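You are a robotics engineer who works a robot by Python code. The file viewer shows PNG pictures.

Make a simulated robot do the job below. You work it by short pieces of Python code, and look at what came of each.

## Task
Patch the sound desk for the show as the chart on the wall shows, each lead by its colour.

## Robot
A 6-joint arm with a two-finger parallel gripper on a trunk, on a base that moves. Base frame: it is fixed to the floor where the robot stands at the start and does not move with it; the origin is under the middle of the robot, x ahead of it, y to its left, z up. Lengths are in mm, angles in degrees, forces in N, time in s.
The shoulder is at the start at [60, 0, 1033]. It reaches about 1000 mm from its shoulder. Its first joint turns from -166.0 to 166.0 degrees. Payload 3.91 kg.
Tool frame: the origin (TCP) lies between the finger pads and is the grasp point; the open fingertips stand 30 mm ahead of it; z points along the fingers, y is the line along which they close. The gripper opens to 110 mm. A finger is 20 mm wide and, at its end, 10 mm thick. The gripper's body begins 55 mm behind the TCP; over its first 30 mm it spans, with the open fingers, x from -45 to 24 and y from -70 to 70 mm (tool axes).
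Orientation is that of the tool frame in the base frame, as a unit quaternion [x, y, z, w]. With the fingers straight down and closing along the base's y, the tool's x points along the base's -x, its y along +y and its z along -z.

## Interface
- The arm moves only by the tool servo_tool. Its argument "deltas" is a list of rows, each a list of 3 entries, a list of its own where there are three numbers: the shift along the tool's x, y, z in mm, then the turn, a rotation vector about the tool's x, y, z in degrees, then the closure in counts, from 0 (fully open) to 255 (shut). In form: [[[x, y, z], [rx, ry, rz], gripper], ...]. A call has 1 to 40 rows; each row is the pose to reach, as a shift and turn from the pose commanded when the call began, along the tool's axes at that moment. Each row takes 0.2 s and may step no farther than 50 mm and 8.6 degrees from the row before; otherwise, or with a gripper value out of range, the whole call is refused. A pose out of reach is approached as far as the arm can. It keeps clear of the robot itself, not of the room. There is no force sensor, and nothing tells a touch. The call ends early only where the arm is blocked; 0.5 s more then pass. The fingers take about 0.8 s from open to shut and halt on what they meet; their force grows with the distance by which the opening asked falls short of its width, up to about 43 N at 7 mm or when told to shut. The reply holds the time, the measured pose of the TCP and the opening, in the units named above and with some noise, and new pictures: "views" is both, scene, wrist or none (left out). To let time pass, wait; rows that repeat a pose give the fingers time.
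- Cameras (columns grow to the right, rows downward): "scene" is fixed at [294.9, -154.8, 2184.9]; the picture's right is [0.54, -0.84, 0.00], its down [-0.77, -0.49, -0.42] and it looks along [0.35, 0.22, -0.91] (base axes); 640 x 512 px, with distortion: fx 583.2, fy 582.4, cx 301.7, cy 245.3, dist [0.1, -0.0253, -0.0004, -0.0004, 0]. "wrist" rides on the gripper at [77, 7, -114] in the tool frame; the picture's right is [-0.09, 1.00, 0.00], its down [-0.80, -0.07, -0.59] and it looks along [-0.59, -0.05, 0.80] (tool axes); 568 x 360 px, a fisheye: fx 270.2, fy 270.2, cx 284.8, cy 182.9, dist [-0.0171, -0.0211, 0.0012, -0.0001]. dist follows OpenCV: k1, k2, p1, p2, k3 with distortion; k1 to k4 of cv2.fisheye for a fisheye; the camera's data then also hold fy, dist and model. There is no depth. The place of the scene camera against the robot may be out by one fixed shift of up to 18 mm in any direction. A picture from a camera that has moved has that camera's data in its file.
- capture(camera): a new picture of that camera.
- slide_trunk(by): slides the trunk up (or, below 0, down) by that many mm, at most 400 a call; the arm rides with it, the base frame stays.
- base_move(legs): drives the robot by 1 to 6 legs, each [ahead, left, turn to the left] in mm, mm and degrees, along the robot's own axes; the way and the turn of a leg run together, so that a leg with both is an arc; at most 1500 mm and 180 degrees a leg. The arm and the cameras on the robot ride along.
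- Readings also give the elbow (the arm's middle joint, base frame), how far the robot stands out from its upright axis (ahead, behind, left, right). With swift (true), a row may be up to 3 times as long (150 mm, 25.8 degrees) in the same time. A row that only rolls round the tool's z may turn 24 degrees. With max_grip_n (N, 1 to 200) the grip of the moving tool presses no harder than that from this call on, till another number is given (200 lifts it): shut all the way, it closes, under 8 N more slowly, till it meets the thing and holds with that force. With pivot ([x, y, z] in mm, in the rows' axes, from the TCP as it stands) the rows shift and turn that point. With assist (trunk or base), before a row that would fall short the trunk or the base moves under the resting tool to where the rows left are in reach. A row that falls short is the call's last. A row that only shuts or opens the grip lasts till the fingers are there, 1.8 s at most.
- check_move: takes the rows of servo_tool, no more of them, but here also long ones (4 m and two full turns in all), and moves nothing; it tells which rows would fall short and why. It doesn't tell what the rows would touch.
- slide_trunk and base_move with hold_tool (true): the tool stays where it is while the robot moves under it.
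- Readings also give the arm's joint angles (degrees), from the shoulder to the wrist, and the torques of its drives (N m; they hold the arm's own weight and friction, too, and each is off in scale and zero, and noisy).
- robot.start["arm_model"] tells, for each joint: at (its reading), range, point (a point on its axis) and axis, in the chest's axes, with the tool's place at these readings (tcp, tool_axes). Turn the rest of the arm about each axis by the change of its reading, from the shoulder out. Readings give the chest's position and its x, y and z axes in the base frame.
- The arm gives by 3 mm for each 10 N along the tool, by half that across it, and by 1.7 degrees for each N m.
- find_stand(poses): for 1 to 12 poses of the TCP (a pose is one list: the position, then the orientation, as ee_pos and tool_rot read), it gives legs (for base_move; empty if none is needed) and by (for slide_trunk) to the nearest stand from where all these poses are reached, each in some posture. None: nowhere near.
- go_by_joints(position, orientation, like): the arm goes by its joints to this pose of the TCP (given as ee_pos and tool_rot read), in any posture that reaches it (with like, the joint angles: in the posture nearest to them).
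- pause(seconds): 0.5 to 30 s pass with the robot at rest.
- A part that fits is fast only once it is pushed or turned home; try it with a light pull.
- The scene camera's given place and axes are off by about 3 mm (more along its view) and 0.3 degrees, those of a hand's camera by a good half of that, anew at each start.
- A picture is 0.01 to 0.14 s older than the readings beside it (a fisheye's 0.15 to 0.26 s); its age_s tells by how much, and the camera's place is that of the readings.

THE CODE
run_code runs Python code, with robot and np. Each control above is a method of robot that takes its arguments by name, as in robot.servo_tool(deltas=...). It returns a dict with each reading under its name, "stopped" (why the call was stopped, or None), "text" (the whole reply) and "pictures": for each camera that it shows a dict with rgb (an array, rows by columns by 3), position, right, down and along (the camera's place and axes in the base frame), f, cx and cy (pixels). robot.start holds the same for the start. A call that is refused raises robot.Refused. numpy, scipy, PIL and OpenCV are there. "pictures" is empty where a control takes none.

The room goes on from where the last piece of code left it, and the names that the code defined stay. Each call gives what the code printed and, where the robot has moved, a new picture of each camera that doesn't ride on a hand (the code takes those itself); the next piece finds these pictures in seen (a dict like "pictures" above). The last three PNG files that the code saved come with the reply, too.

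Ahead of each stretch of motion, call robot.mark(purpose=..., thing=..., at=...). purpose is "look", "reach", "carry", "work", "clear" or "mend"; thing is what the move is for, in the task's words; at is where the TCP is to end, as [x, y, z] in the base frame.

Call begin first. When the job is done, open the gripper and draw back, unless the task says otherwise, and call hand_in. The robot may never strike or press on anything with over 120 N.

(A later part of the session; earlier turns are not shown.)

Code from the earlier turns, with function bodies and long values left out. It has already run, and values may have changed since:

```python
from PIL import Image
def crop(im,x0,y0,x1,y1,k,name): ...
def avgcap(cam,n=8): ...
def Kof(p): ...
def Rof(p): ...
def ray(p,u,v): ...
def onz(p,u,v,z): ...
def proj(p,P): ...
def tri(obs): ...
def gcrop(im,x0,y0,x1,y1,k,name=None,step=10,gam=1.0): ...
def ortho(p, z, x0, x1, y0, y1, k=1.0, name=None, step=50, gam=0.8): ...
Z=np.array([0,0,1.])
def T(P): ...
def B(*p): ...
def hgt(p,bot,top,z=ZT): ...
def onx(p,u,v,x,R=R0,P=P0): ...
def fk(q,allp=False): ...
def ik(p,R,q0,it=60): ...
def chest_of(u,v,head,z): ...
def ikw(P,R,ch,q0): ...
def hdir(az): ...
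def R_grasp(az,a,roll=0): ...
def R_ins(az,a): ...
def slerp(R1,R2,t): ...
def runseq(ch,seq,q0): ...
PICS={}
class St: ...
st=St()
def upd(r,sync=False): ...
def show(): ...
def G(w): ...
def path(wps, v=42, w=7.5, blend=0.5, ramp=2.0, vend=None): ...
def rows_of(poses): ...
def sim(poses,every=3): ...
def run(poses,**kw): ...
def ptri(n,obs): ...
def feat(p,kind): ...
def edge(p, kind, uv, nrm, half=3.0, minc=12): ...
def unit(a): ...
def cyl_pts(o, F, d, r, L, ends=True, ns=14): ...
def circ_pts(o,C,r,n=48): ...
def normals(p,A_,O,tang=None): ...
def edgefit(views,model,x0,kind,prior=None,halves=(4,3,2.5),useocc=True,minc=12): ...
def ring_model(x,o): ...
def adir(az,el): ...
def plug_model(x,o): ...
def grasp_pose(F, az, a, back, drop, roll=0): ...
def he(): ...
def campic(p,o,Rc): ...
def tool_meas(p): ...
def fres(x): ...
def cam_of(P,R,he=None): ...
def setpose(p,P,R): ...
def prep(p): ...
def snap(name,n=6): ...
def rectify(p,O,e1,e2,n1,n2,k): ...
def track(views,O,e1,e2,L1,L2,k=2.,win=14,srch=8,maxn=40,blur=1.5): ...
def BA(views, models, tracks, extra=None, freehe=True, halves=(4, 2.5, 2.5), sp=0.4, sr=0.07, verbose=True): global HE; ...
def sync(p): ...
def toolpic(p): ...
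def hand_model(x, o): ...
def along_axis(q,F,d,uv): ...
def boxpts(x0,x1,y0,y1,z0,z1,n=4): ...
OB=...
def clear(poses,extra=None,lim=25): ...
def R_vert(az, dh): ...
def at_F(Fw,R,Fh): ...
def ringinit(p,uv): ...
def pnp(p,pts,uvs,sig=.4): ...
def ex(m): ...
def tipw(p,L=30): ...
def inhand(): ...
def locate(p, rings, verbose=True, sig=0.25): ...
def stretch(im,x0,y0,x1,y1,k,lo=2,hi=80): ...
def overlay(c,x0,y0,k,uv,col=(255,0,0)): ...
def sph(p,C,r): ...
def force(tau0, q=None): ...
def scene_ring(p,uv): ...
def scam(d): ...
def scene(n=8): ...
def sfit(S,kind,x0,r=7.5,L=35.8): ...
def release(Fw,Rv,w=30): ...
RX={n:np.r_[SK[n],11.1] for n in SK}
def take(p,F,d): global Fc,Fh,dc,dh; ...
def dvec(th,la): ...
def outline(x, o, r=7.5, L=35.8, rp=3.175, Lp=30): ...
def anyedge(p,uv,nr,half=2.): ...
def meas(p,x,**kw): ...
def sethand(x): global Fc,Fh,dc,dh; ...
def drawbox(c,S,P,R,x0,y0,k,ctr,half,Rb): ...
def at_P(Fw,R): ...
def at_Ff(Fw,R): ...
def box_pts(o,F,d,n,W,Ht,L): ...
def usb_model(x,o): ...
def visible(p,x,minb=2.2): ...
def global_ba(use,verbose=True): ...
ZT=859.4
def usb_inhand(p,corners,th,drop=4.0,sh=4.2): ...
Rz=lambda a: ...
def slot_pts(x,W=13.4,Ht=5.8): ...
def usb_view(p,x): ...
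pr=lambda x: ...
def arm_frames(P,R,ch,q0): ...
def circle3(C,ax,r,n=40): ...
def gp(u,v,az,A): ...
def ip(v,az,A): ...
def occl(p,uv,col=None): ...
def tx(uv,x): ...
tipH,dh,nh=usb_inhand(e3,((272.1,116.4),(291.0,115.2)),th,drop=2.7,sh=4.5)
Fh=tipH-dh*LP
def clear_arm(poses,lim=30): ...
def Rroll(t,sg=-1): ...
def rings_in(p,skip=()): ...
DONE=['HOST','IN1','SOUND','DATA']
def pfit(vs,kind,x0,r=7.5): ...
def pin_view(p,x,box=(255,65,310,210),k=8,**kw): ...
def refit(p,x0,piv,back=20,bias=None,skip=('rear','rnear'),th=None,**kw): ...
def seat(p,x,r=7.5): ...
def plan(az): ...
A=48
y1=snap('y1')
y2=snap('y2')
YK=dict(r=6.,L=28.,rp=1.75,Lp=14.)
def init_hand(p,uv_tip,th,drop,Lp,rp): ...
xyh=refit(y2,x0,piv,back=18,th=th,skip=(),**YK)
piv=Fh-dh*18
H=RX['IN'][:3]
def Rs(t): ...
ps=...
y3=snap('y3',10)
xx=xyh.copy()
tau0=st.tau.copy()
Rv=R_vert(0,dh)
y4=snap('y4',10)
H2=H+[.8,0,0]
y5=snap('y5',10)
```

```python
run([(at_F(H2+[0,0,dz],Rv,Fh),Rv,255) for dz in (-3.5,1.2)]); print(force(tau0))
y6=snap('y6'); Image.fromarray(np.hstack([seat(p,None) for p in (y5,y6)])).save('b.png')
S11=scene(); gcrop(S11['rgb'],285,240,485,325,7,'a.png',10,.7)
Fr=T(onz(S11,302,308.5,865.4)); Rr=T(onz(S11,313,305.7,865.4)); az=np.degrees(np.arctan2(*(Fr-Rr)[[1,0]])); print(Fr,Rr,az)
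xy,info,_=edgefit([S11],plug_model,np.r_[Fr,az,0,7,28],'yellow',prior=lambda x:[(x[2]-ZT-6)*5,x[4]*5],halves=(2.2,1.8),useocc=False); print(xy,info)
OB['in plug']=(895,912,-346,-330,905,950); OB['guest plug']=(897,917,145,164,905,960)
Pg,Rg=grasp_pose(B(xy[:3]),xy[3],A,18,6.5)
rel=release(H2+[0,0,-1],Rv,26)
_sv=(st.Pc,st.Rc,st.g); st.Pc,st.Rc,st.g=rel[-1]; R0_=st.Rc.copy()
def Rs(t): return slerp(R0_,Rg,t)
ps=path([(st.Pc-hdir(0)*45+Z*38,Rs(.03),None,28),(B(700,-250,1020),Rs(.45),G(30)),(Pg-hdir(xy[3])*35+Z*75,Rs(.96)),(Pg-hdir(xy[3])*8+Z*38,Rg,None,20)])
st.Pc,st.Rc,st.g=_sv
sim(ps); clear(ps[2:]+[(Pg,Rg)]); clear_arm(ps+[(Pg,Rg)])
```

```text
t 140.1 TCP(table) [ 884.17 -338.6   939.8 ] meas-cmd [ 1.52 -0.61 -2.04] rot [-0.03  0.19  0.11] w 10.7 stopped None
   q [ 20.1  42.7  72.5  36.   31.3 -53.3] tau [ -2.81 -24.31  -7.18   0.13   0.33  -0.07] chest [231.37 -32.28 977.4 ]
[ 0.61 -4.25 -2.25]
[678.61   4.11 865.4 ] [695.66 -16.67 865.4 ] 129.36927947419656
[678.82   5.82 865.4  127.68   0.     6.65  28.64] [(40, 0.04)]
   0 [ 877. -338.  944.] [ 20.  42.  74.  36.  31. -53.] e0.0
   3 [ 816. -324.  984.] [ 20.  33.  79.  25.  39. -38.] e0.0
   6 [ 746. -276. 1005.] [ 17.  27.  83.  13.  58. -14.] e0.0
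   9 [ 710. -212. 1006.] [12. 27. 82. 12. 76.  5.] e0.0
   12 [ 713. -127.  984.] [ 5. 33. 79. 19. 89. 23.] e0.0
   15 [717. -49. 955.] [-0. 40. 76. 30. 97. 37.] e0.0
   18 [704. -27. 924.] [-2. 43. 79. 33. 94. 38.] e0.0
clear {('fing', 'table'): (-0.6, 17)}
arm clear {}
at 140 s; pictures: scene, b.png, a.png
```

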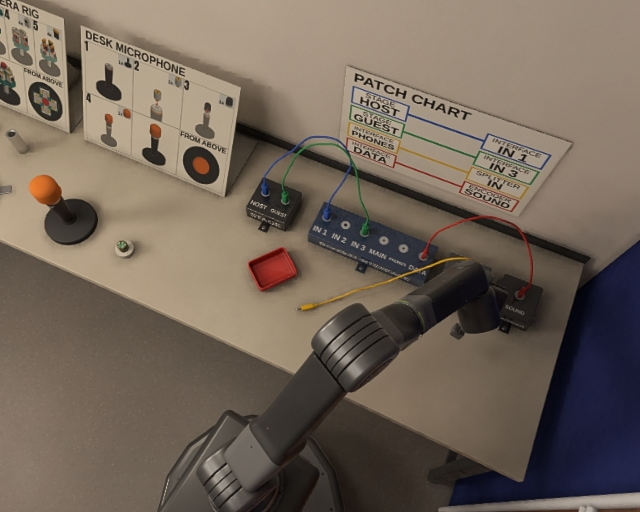

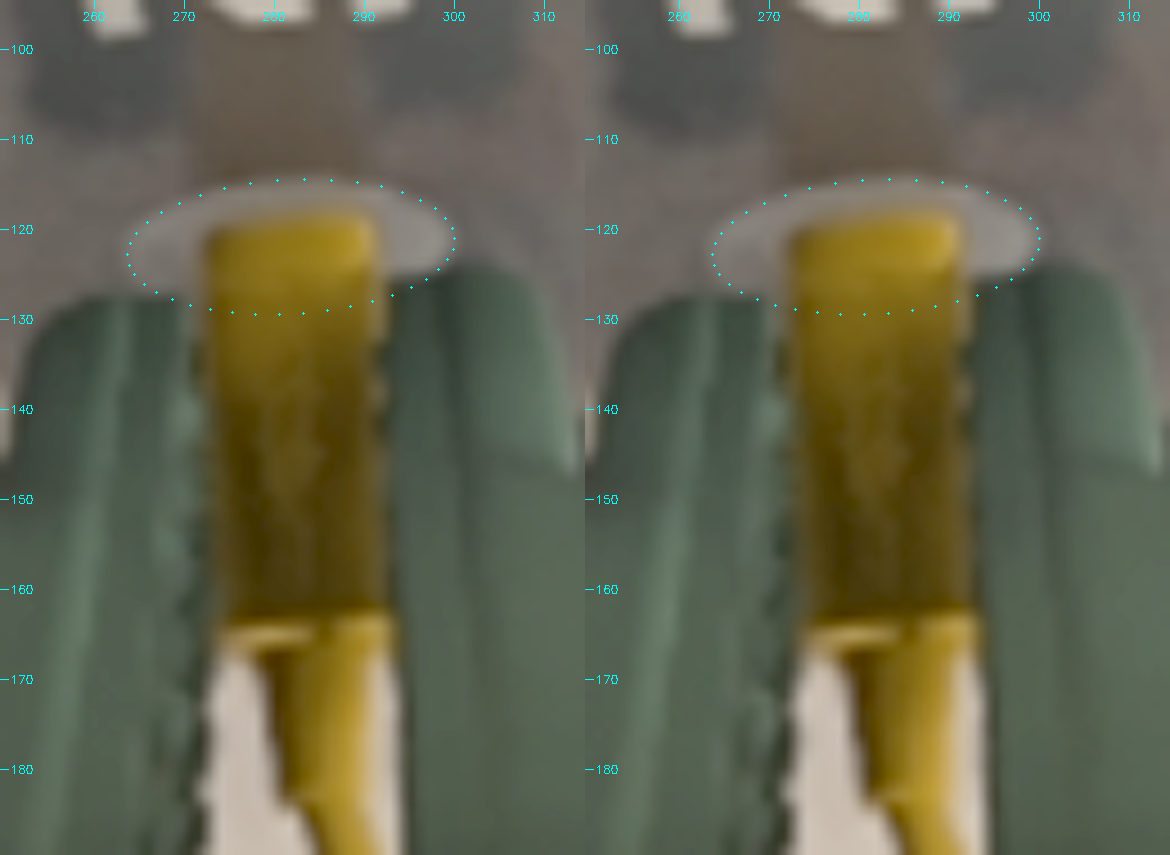

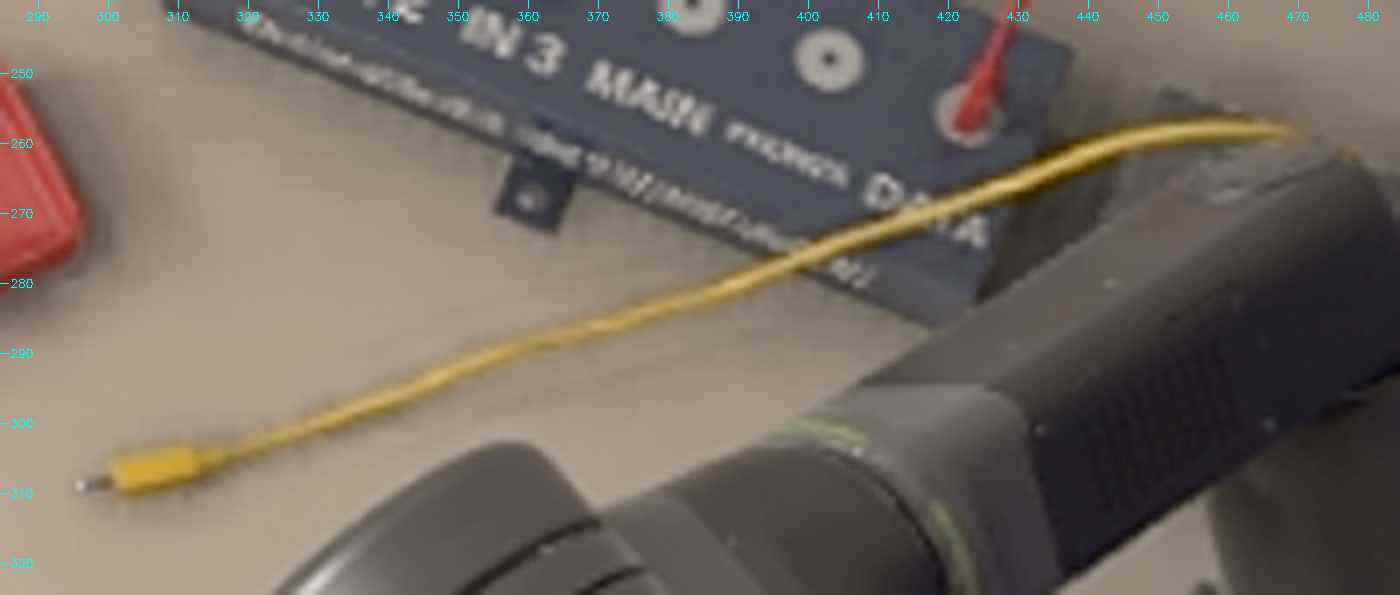

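```python
robot.mark(purpose='clear',thing='yellow plug in splitter IN',at=ps[2][0].round().tolist())
run(rel+ps[:3])
robot.mark(purpose='reach',thing='yellow lead, second plug',at=Pg.round().tolist())
run(ps[3:])
DONE.append('IN')
z1=snap('z1'); gcrop(z1['rgb'],0,0,568,360,2,'a.png',20,.8)
rs=rings_in(z1,DONE); print(len(rs))
if rs: locate(z1,rs)
xy1,info=pfit([z1],'yellow',xy,6.); print(xy1,info)
Image.fromarray(np.hstack([gcrop(p['rgb'],255,95,320,200,9,None,10,.8) for p in (y1,z1)])).save('b.png')
```

```text
t 142.0 TCP(table) [ 841.88 -333.44  973.  ] meas-cmd [ 2.52  1.27 -0.44] rot [ 0.33 -0.27  0.15] w 25.7 stopped None
   q [ 21.3  36.5  76.9  31.6  35.7 -47.6] tau [ -0.64 -21.18  -7.29  -0.57  -0.15   0.  ] chest [231.11 -31.94 977.7 ]
t 146.1 TCP(table) [705.16 -26.57 923.9 ] meas-cmd [ 0.92  0.54 -0.51] rot [-0.   -0.32  0.1 ] w 29.8 stopped None
   q [-1.4 42.9 79.3 32.5 94.2 37.6] tau [ -0.05 -21.25  -4.94  -0.23   0.81  -0.09] chest [232.66 -30.13 977.2 ]
1
locate [0.43 0.28 0.25] [0.01 0.01 0.01] [(np.int64(48), 0.08)]
[678.4    7.17 865.4  127.3    0.     5.88 396.61] [(8, 0.05)]
at 146 s; pictures: scene, a.png, b.png
```

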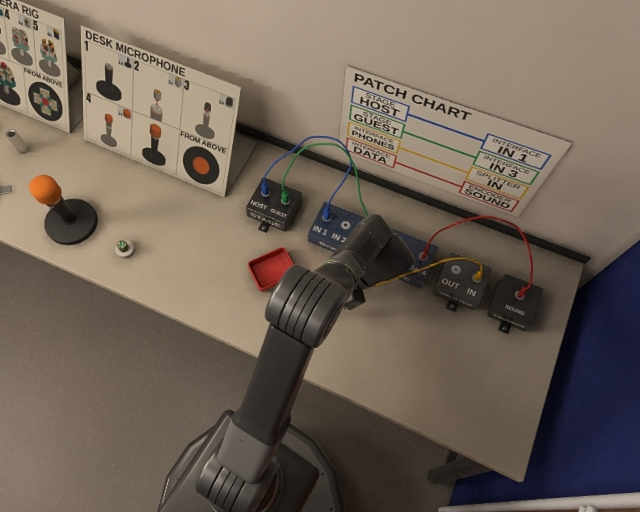

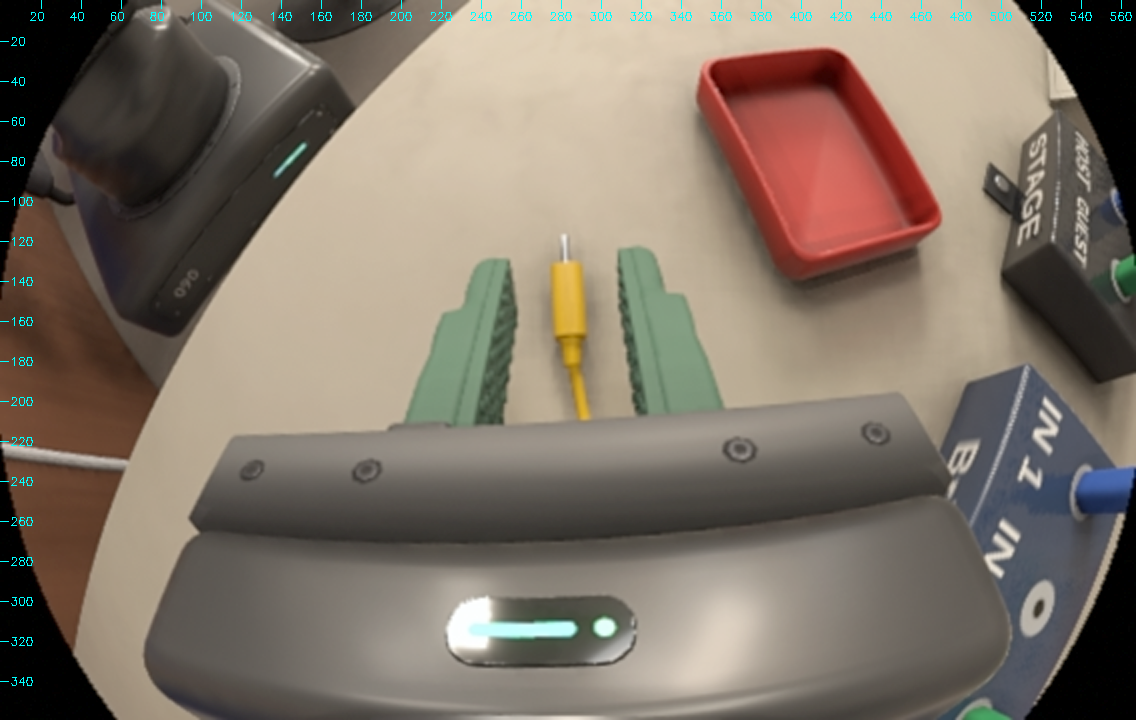

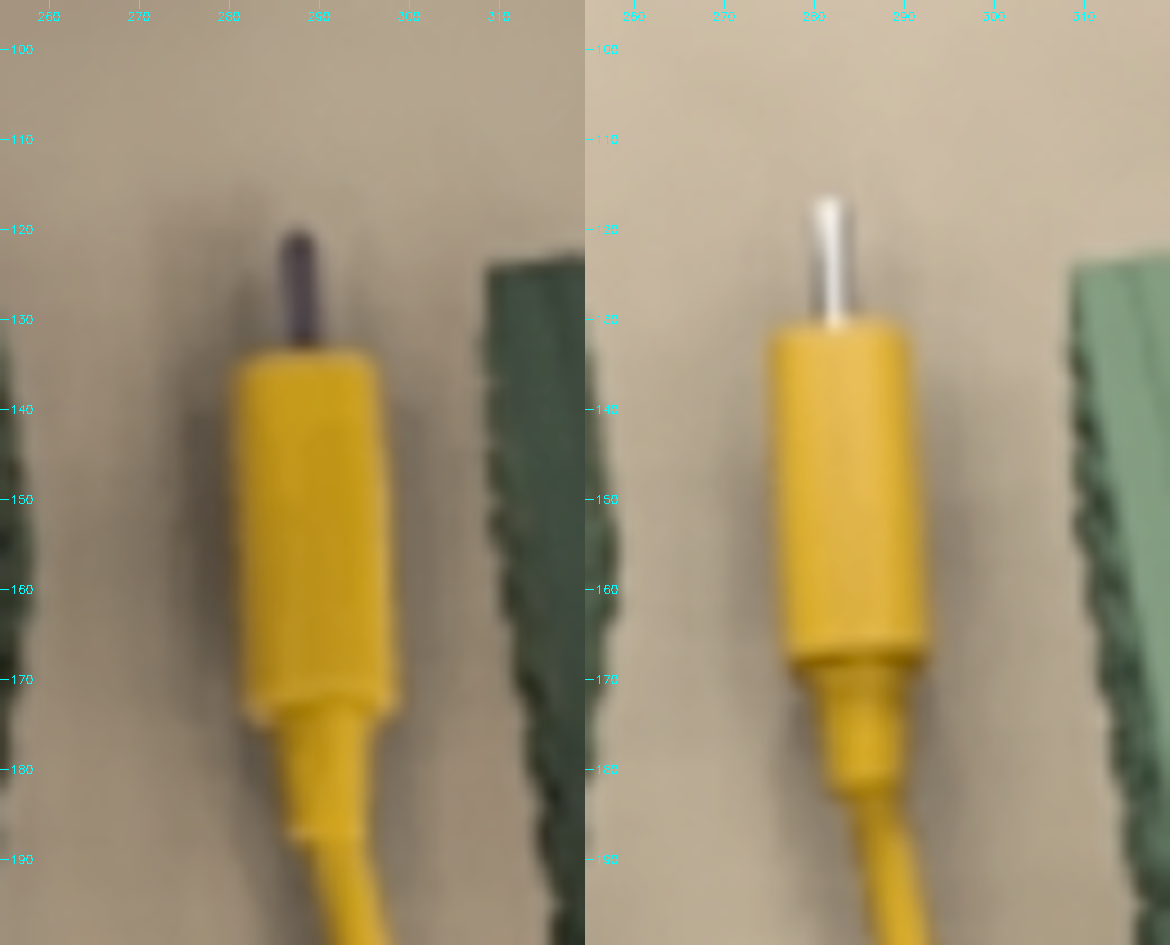

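```python
xy1,info,_=edgefit([z1],plug_model,np.r_[678.4,7,865.4,127.3,0,6,28.3],'yellow',prior=lambda x:[(x[2]-ZT-6)*10,x[4]*3,(x[6]-28.3)*1],halves=(3,2.5,2),useocc=False); print(xy1,info)
assert abs(xy1[6]-28)<1.5 and np.linalg.norm(xy1[:2]-xy[:2])<4
sync(z1); tau0=st.tau.copy()
Pg,Rg=grasp_pose(B(xy1[:3])-adir(xy1[3],0)*.2,xy1[3],A,18,6.5)
run(path([(Pg-hdir(xy1[3])*2+Z*14,Rg,None,25),(Pg,Rg,None,12)])+[(Pg,Rg,255),(Pg,Rg,255)])
z2=snap('z2',10); print('readings',T(z2['Pm']),'target',T(Pg))
rs=rings_in(z2,DONE); print(len(rs))
if rs: locate(z2,rs)
print('corners',[T(z2['Pt']+z2['Rt']@np.array([-10,y,30])) for y in (-6,6)])
gcrop(z2['rgb'],0,0,568,360,2,'a.png',20,.8)
Image.fromarray(np.hstack([pin_view(p,xyh,(260,92,305,195),11,**YK) for p in (y2,z2)])).save('b.png')
```

```text
[678.21   7.06 865.4  127.64   0.     5.9   27.25] [(40, 0.06)]
t 148.3 TCP(table) [698.22 -24.14 888.4 ] meas-cmd [-0.63 -4.44  1.99] rot [0.21 0.27 0.2 ] w 10.9 stopped None
   q [-1.8 46.3 81.2 32.7 90.2 35.2] tau [ -1.26 -19.89  -4.81   0.06  -0.35  -0.08] chest [230.13 -31.71 977.3 ]
readings [697.92 -23.02 888.01] target [698.85 -19.71 886.41]
0
corners [array([683.47, -14.28, 860.6 ]), array([692.94,  -6.92, 860.59])]
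at 148 s; pictures: scene, a.png, b.png
```

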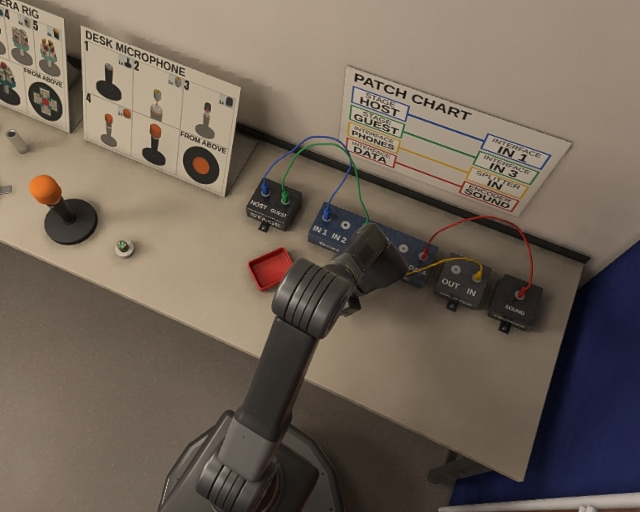

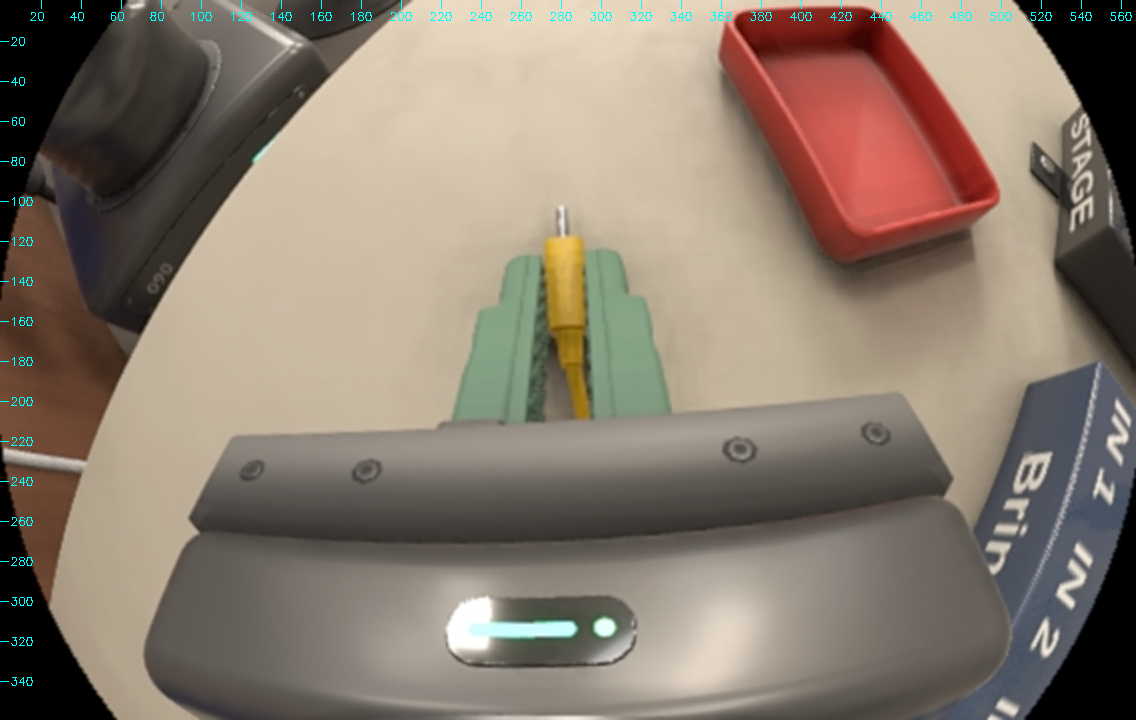

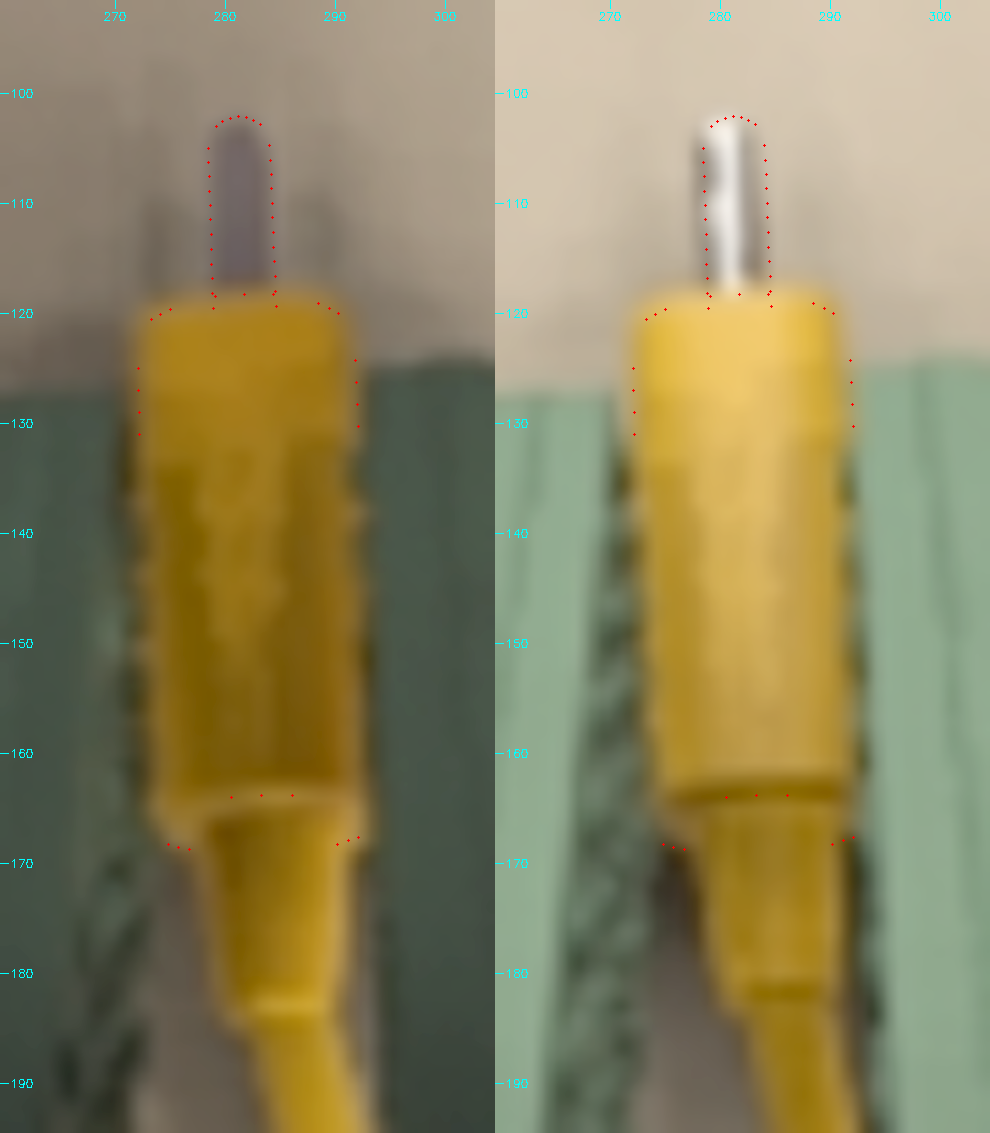

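```python
x0=init_hand(z2,(280.6,101.5),48.0,7.1,14,1.75); print(x0); piv=x0[:3]-dvec(48,0)*18
xz=refit(z2,x0,piv,back=18,th=48.0,skip=(),**YK); sethand(xz); piv=Fh-dh*18
H=RX['PHONES'][:3]; Rv=R_vert(5,dvec(48,.3)); Rg=st.Rc.copy(); plugp=np.array([Fh+dh*t for t in (14,0,-28,-60)])
def Rs(t): return slerp(Rg,Rv,t)
ps=path([(at_F((682,0,910),Rs(.03),Fh),Rs(.03),None,30),(at_F((745,-90,955),Rs(.55),Fh),Rs(.55)),(at_F((860,-155,948),Rs(.97),Fh),Rs(.97)),(at_F(H+[0,0,14+4.8],Rv,Fh),Rv,None,20)])
sim(ps,2); clear(ps+[(at_F(H+[0,0,1],Rv,Fh),Rv)]); clear_arm(ps)
robot.mark(purpose='carry',thing='yellow lead, plug to interface PHONES',at=at_F(H,Rv,Fh).round().tolist())
run(ps)
z3=snap('z3',10); print('readings tip',tipw(z3,14)); locate(z3,rings_in(z3,DONE))
print('tip',tipw(z3,14),'socket',H)
x3=refit(z3,xz,piv,back=18,skip=(),**YK)
gcrop(z3['rgb'],0,0,568,360,2,'a.png',20,.8)
Image.fromarray(np.hstack([pin_view(p,xz,(258,80,305,190),10,**YK) for p in (y3,z2,z3)])).save('b.png')
```

```text
[ 8.18  0.3  39.58 48.    0.  ]
fit [ 8.33  0.23 39.78 48.02  2.73] sd [0.05 0.06 0.07 0.05 0.49] {'bf1': -0.22, 'p1': -0.44, 'bf-1': -0.05, 'p-1': -0.64, 'tip': -0.86, 'front': 0.13, 'rear': -0.26, 'fnear': -0.27, 'rnear': -0.84}
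   0 [700. -21. 894.] [-2. 45. 81. 33. 90. 36.] e0.0
   2 [706. -32. 935.] [-2. 40. 80. 30. 92. 35.] e0.0
   4 [719. -52. 953.] [-3. 35. 81. 23. 85. 29.] e0.0
   6 [731. -73. 970.] [-3. 31. 83. 18. 77. 22.] e0.0
   8 [748. -93. 984.] [-3. 27. 86. 13. 67. 14.] e0.0
   10 [ 771. -113.  990.] [-3. 25. 88. 11. 55.  6.] e0.0
   12 [ 801. -132.  988.] [-2. 25. 91. 11. 41. -5.] e0.0
   14 [ 833. -151.  984.] [  0.  27.  91.  17.  27. -21.] e0.0
   16 [ 867. -159.  969.] [  1.  32.  88.  24.  22. -33.] e0.0
   18 [ 884. -160.  960.] [  1.  34.  86.  26.  21. -35.] e0.0
clear {('fing', 'table'): (6.6, 0), ('fing', 'data plug'): (9.1, 19), ('fing', 'red arch'): (23.9, 18), ('fing', 'iface'): (7.6, 19)}
arm clear {}
t 152.5 TCP(table) [ 885.01 -160.59  958.2 ] meas-cmd [ 0.95 -0.76 -1.31] rot [ 0.12  0.42 -0.15] w 10.9 stopped None
   q [  1.7  34.4  85.6  26.1  21.1 -35. ] tau [ -0.23 -19.58  -7.02  -0.74  -0.38  -0.01] chest [230.55 -31.56 977.3 ]
readings tip (array([ 904.92, -157.38,  910.63]), array([-0.01,  0.05, -1.  ]))
locate [-0.6  -0.07 -0.68] [-0.05  0.03 -0.09] [(np.int64(48), 0.06), (np.int64(48), 0.11), (np.int64(47), 0.11), (np.int64(48), 0.08)]
tip (array([ 904.3 , -157.52,  909.94]), array([-0.01,  0.04, -1.  ])) socket [ 904.41 -158.01  905.57]
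fit [ 7.79  0.18 40.32 49.9   0.21] sd [0.18 0.05 0.37 0.51 0.45] {'bf1': 0.03, 'p1': -0.07, 'bf-1': -0.17, 'p-1': -0.04, 'tip': -0.22, 'front': 0.51, 'rear': 0.04, 'fnear': -0.28, 'rnear': 0.18}
at 153 s; pictures: scene, a.png, b.png
```

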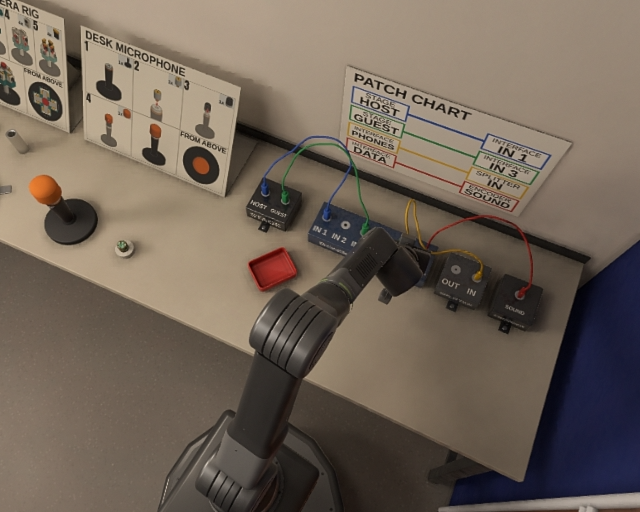

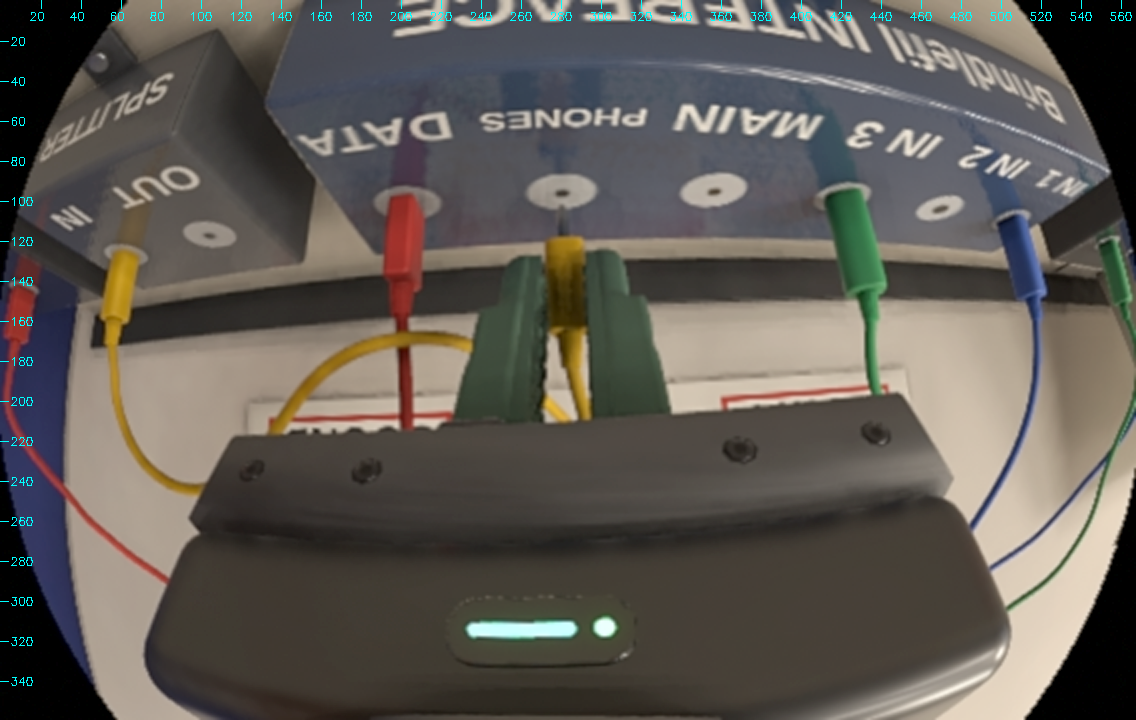

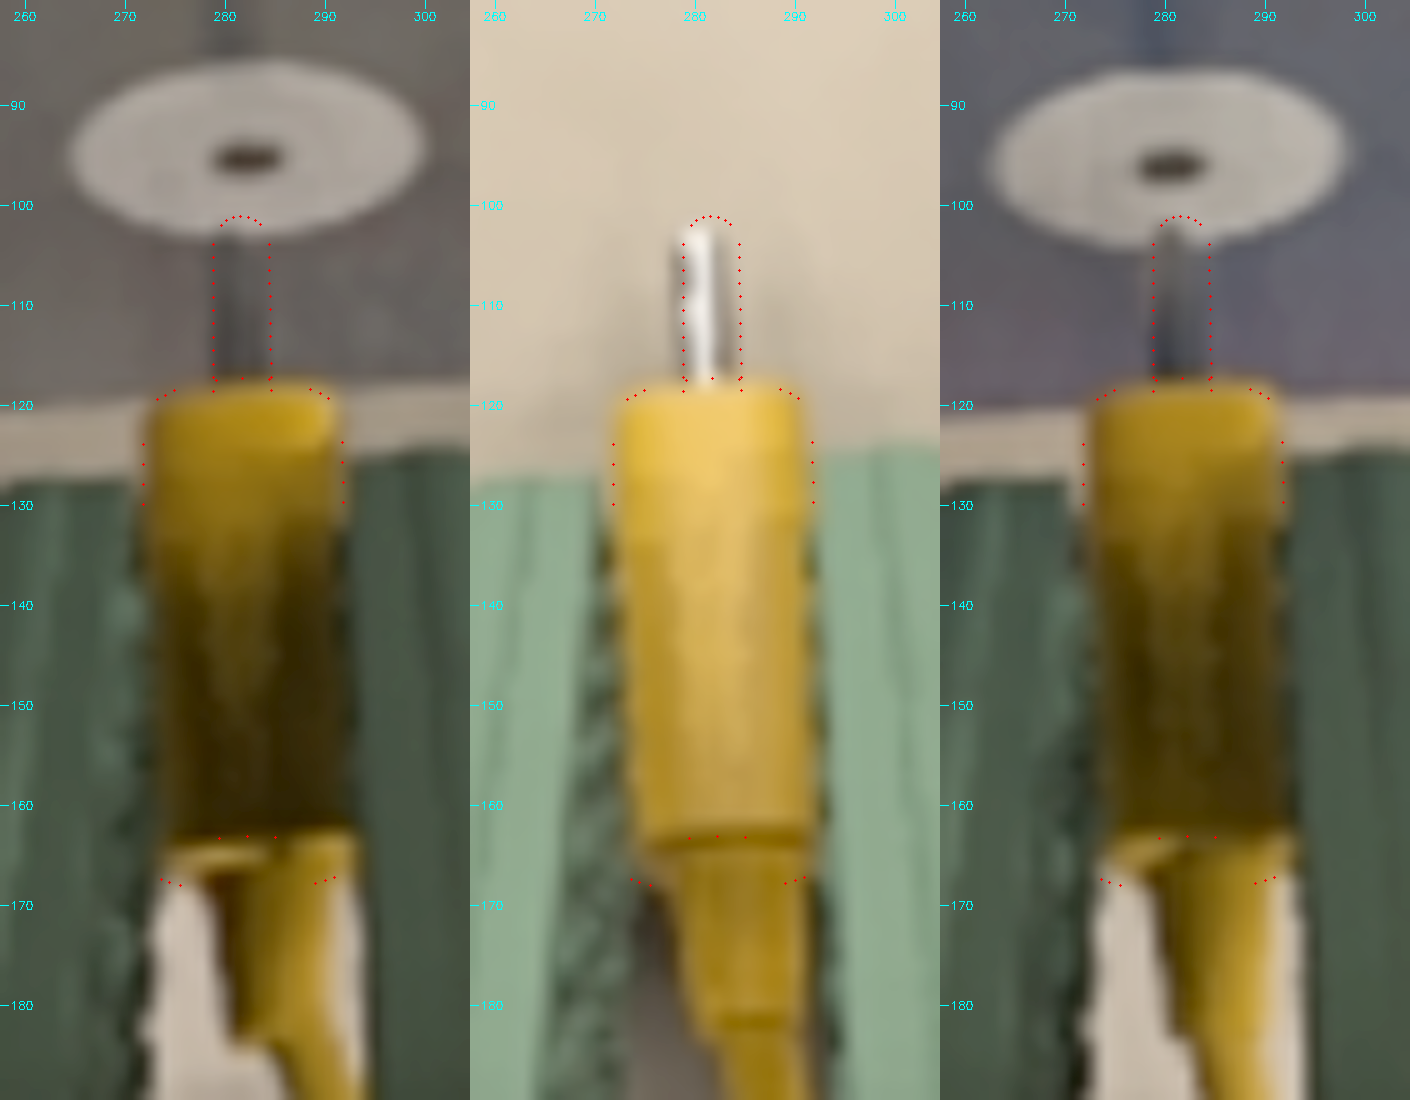

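```python
import inspect
xx=np.array([8.2,0.19,39.65,48.0,0.3]); sethand(xx)
print(dh,Fh)
p=snap('z4',10); locate(p,rings_in(p,DONE)); print(tipw(p,14), H)
pin_view(p,xx,(258,80,305,190),10,**YK)
```

```text
[0.67 0.01 0.74] [ 8.2   0.19 39.65]
locate [-0.59 -0.06 -0.68] [-0.05  0.03 -0.09] [(np.int64(48), 0.06), (np.int64(48), 0.1), (np.int64(47), 0.11), (np.int64(48), 0.08)]
(array([ 904.36, -158.14,  910.11]), array([-0.01,  0.  , -1.  ])) [ 904.41 -158.01  905.57]
at 153 s; pictures: none, as the robot has not moved
```

```python
sync(p); tau0=st.tau.copy(); Rv=R_vert(5,dh)
robot.mark(purpose='work',thing='yellow plug, push into interface PHONES',at=at_F(H,Rv,Fh).round().tolist())
run([(at_F(H+[0,0,14+dz],Rv,Fh),Rv,255) for dz in (3,1,-1.5,-4)]); print(force(tau0))
p=snap('z5',10); locate(p,rings_in(p,DONE)); print(tipw(p,14),H)
pin_view(p,xx,(258,80,305,190),10,**YK)
```

```text
t 153.5 TCP(table) [ 883.08 -159.93  952.4 ] meas-cmd [-0.97 -0.14  1.88] rot [-0.03 -0.56  0.17] w 10.9 stopped None
   q [  2.   34.8  86.   29.5  19.9 -39.2] tau [  0.17 -15.68  -4.19  -0.54   0.09  -0.05] chest [230.07 -31.4  977.4 ]
[0.51 0.59 6.45]
locate [-0.17 -0.93  0.09] [-0.1   0.12 -0.02] [(np.int64(48), 0.07), (np.int64(48), 0.11), (np.int64(46), 0.1), (np.int64(48), 0.07)]
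(array([ 904.77, -158.68,  905.24]), array([ 0.01, -0.  , -1.  ])) [ 904.41 -158.01  905.57]
at 154 s; pictures: scene
```

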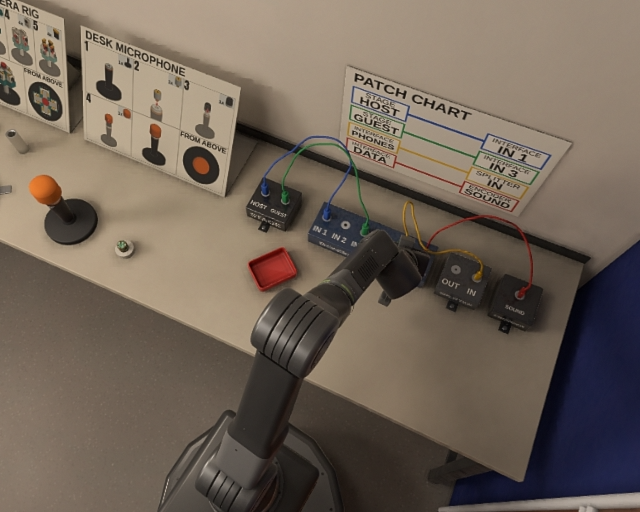

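```python
im=pin_view(p,xx,(258,80,305,190),10,**YK)
print(type(im), YK)
from PIL import Image
def sv(im,name):
    if isinstance(im,np.ndarray): im=Image.fromarray(im.astype(np.uint8))
    im.save(name)
sv(im,'z5_pin.png')
im2=seat(p,None); print(type(im2))
try: sv(im2,'z5_seat.png')
except Exception as e: print(e)
sv(p['rgb'],'z5_full.png')
```

```text
<class 'numpy.ndarray'> {'r': 6.0, 'L': 28.0, 'rp': 1.75, 'Lp': 14.0}
<class 'numpy.ndarray'>
at 154 s; pictures: z5_pin.png, z5_seat.png, z5_full.png
```

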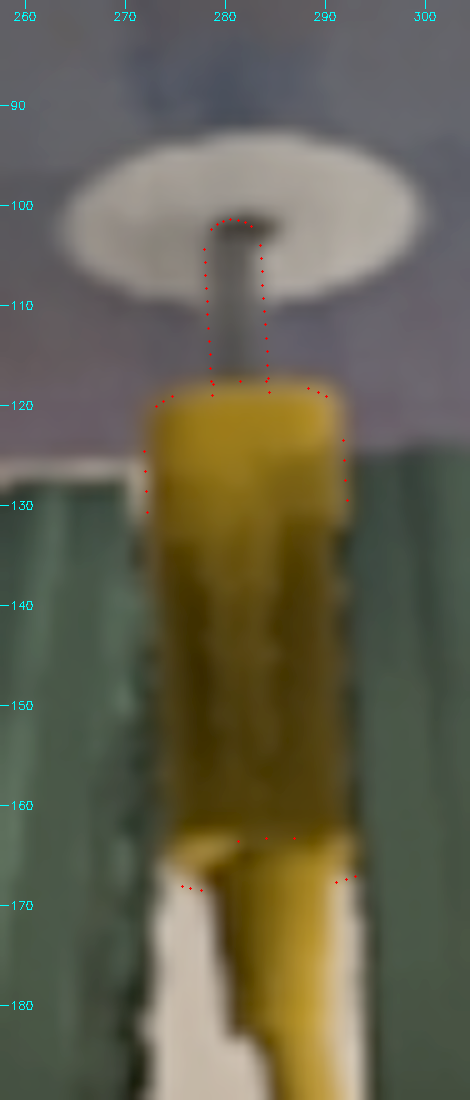

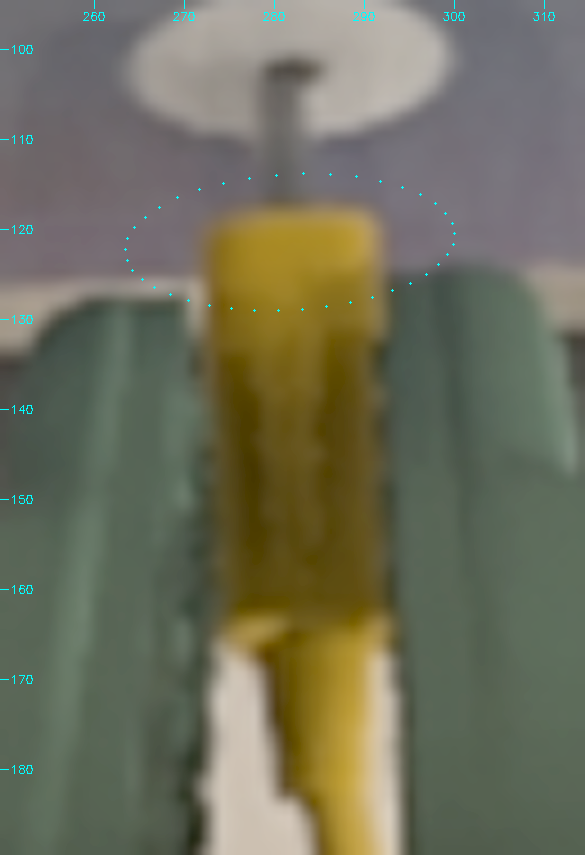

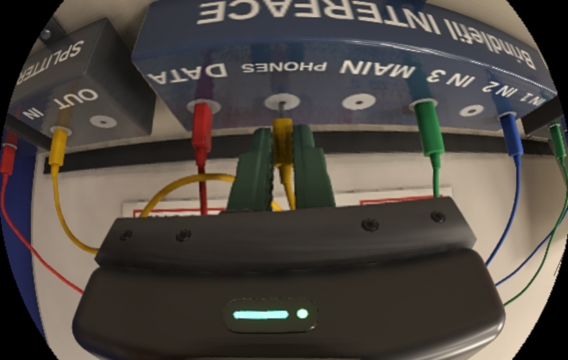

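```python
H2=H+np.array([-0.2,0.75,0])
run([(at_F(H+[0,0.2,14+0.5],Rv,Fh),Rv,255),(at_F(H2+[0,0,14+1.0],Rv,Fh),Rv,255),(at_F(H2+[0,0,14-1.5],Rv,Fh),Rv,255),(at_F(H2+[0,0,14-4],Rv,Fh),Rv,255)]); print(force(tau0))
p=snap('z6',10); locate(p,rings_in(p,DONE)); print(tipw(p,14),H)
sv(pin_view(p,xx,(258,80,305,190),10,**YK),'z6_pin.png')
```

```text
t 154.5 TCP(table) [ 883.91 -159.74  954.4 ] meas-cmd [ 0.06 -0.69  3.88] rot [-0.17 -0.56  0.24] w 10.9 stopped None
   q [  1.8  34.8  86.1  28.9  19.8 -38.6] tau [ -0.04 -16.83  -4.95  -0.5   -0.02  -0.03] chest [230.26 -31.52 977.3 ]
[0.51 0.22 4.54]
locate [-0.4  -0.11 -0.14] [ 0.04  0.29 -0.04] [(np.int64(48), 0.07), (np.int64(48), 0.1), (np.int64(46), 0.08), (np.int64(48), 0.06)]
(array([ 904.62, -157.58,  905.25]), array([ 0., -0., -1.])) [ 904.41 -158.01  905.57]
at 155 s; pictures: scene, z6_pin.png
```

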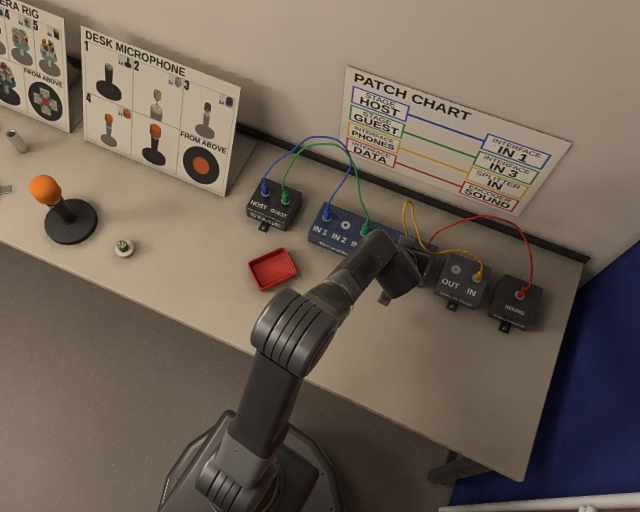

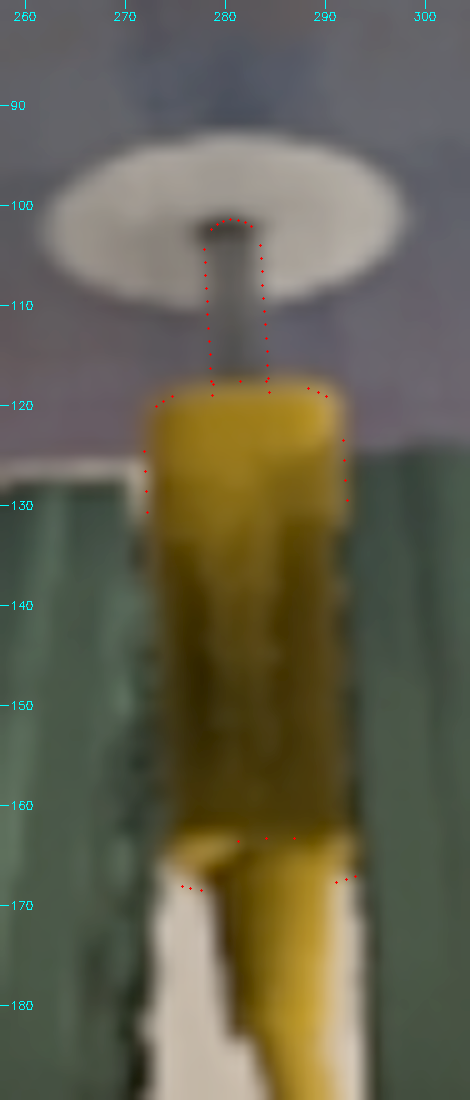

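```python
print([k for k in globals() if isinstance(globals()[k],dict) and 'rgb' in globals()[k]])
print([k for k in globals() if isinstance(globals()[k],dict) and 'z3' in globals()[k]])
import glob; print(sorted(glob.glob('y*'))[:60], sorted(glob.glob('z*')))
```

```text
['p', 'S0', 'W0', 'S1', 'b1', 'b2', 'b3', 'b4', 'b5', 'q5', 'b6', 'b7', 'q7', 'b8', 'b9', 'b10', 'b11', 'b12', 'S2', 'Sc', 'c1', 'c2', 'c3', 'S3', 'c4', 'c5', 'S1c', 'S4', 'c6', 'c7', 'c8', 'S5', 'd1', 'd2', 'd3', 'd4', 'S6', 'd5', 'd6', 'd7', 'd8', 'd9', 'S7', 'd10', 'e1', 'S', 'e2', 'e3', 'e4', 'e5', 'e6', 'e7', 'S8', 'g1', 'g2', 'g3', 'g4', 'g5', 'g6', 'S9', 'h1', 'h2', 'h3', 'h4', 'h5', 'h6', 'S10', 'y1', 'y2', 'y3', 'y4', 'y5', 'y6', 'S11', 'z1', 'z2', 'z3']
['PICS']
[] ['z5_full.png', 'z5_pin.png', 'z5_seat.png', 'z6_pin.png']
at 155 s; pictures: none, as the robot has not moved
```

```python
import cv2
def cr(p,box=(260,78,302,125),k=9):
    x0,y0,x1,y1=box
    a=p['rgb'][y0:y1,x0:x1].astype(np.float32)
    a=cv2.resize(a,None,fx=k,fy=k,interpolation=cv2.INTER_CUBIC)
    a=np.clip((a-40)*1.6,0,255).astype(np.uint8).copy()
    for r in range(80,125,5):
        cv2.line(a,(0,int((r-y0+.5)*k)),(10,int((r-y0+.5)*k)),(0,255,255),1); cv2.putText(a,str(r),(12,int((r-y0+.5)*k)+4),0,0.35,(0,255,255),1)
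    return a
row1=np.hstack([cr(y3),cr(y4),cr(y2)]); row2=np.hstack([cr(PICS['z4']),cr(PICS['z5']),cr(PICS['z6'])])
sv(np.vstack([row1,row2]),'cmp.png')
print(RX['PHONES'],RX['IN'])
```

```text
[ 904.41 -158.01  905.57   11.06] [ 903.35 -337.99  905.58   11.07]
at 155 s; pictures: cmp.png
```

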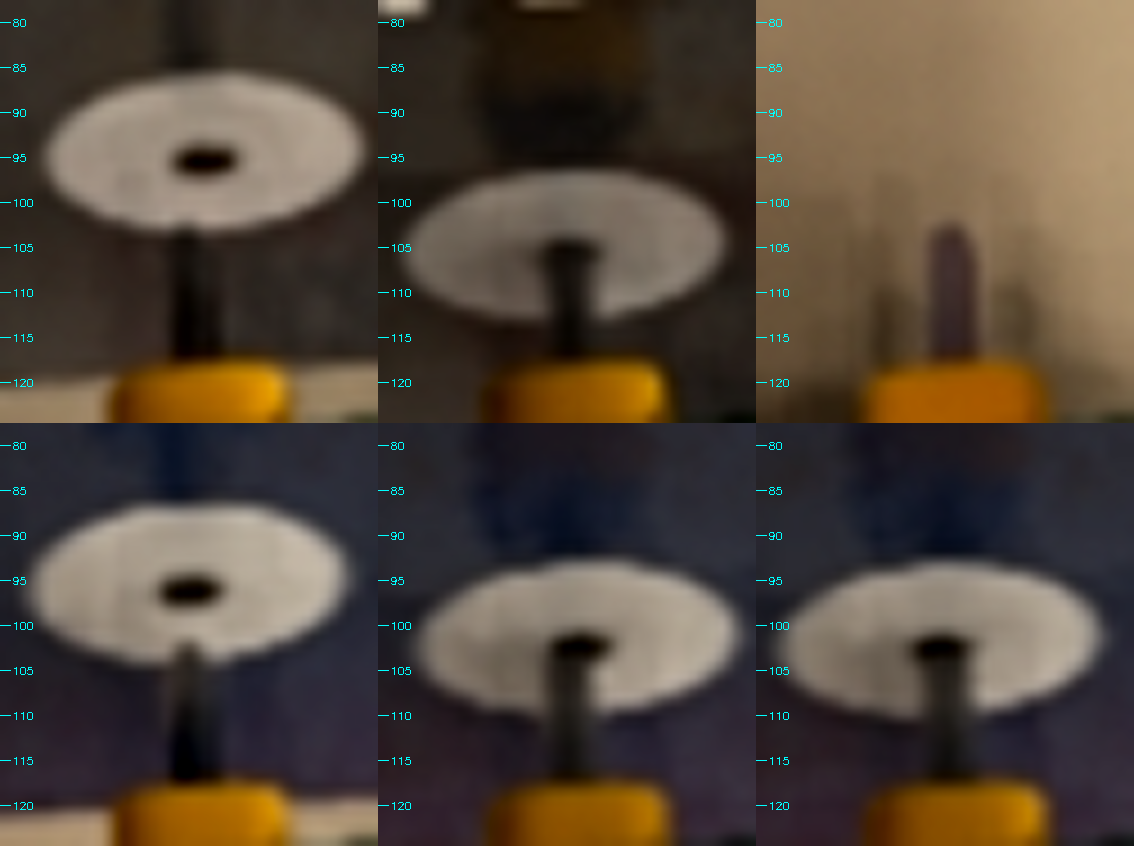

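```python
for nm,q,h in (('y3',y3,'IN'),('y4',y4,'IN'),('y5',y5,'IN'),('y6',y6,'IN'),('z4',PICS['z4'],'PHONES'),('z5',PICS['z5'],'PHONES'),('z6',PICS['z6'],'PHONES')):
    try:
        t,d=tipw(q,14); print(nm,(t-RX[h][:3]).round(2),d.round(3))
    except Exception as e: print(nm,e)
print(p.keys())
# difference of in-hand picture
a=y3['rgb'][110:200,255:310].astype(float); b=PICS['z4']['rgb'][110:200,255:310].astype(float); c=PICS['z6']['rgb'][110:200,255:310].astype(float)
def up(a,k=7): return cv2.resize(a.astype(np.uint8),None,fx=k,fy=k,interpolation=cv2.INTER_CUBIC)
sv(np.hstack([up(a),up(b),up(c)]),'cmp2.png')
sv(cv2.resize(PICS['z6']['rgb'],None,fx=2.5,fy=2.5,interpolation=cv2.INTER_CUBIC),'z6_full.png')
```

```text
y3 [-1.22 -1.19  5.67] [ 0.   -0.01 -1.  ]
y4 [-0.2   0.32 -2.38] [ 0.   -0.01 -1.  ]
y5 [  0.17   0.25 -14.4 ] [ 0.01 -0.   -1.  ]
y6 [  0.48   0.59 -14.  ] [-0.  0. -1.]
z4 [-0.04 -0.13  4.53] [-0.01  0.   -1.  ]
z5 [ 0.37 -0.67 -0.33] [ 0.01 -0.   -1.  ]
z6 [ 0.22  0.43 -0.32] [ 0. -0. -1.]
dict_keys(['position', 'right', 'down', 'along', 'f', 'cx', 'cy', 'fy', 'dist', 'model', 'age_s', 'rgb', 'ee', 'P', 'R', 'Pc', 'Rc', 'w', 'given', 'Pm', 'Rm', 'Pt', 'Rt', 'occ', 'f_lum'])
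at 155 s; pictures: cmp2.png, z6_full.png
```

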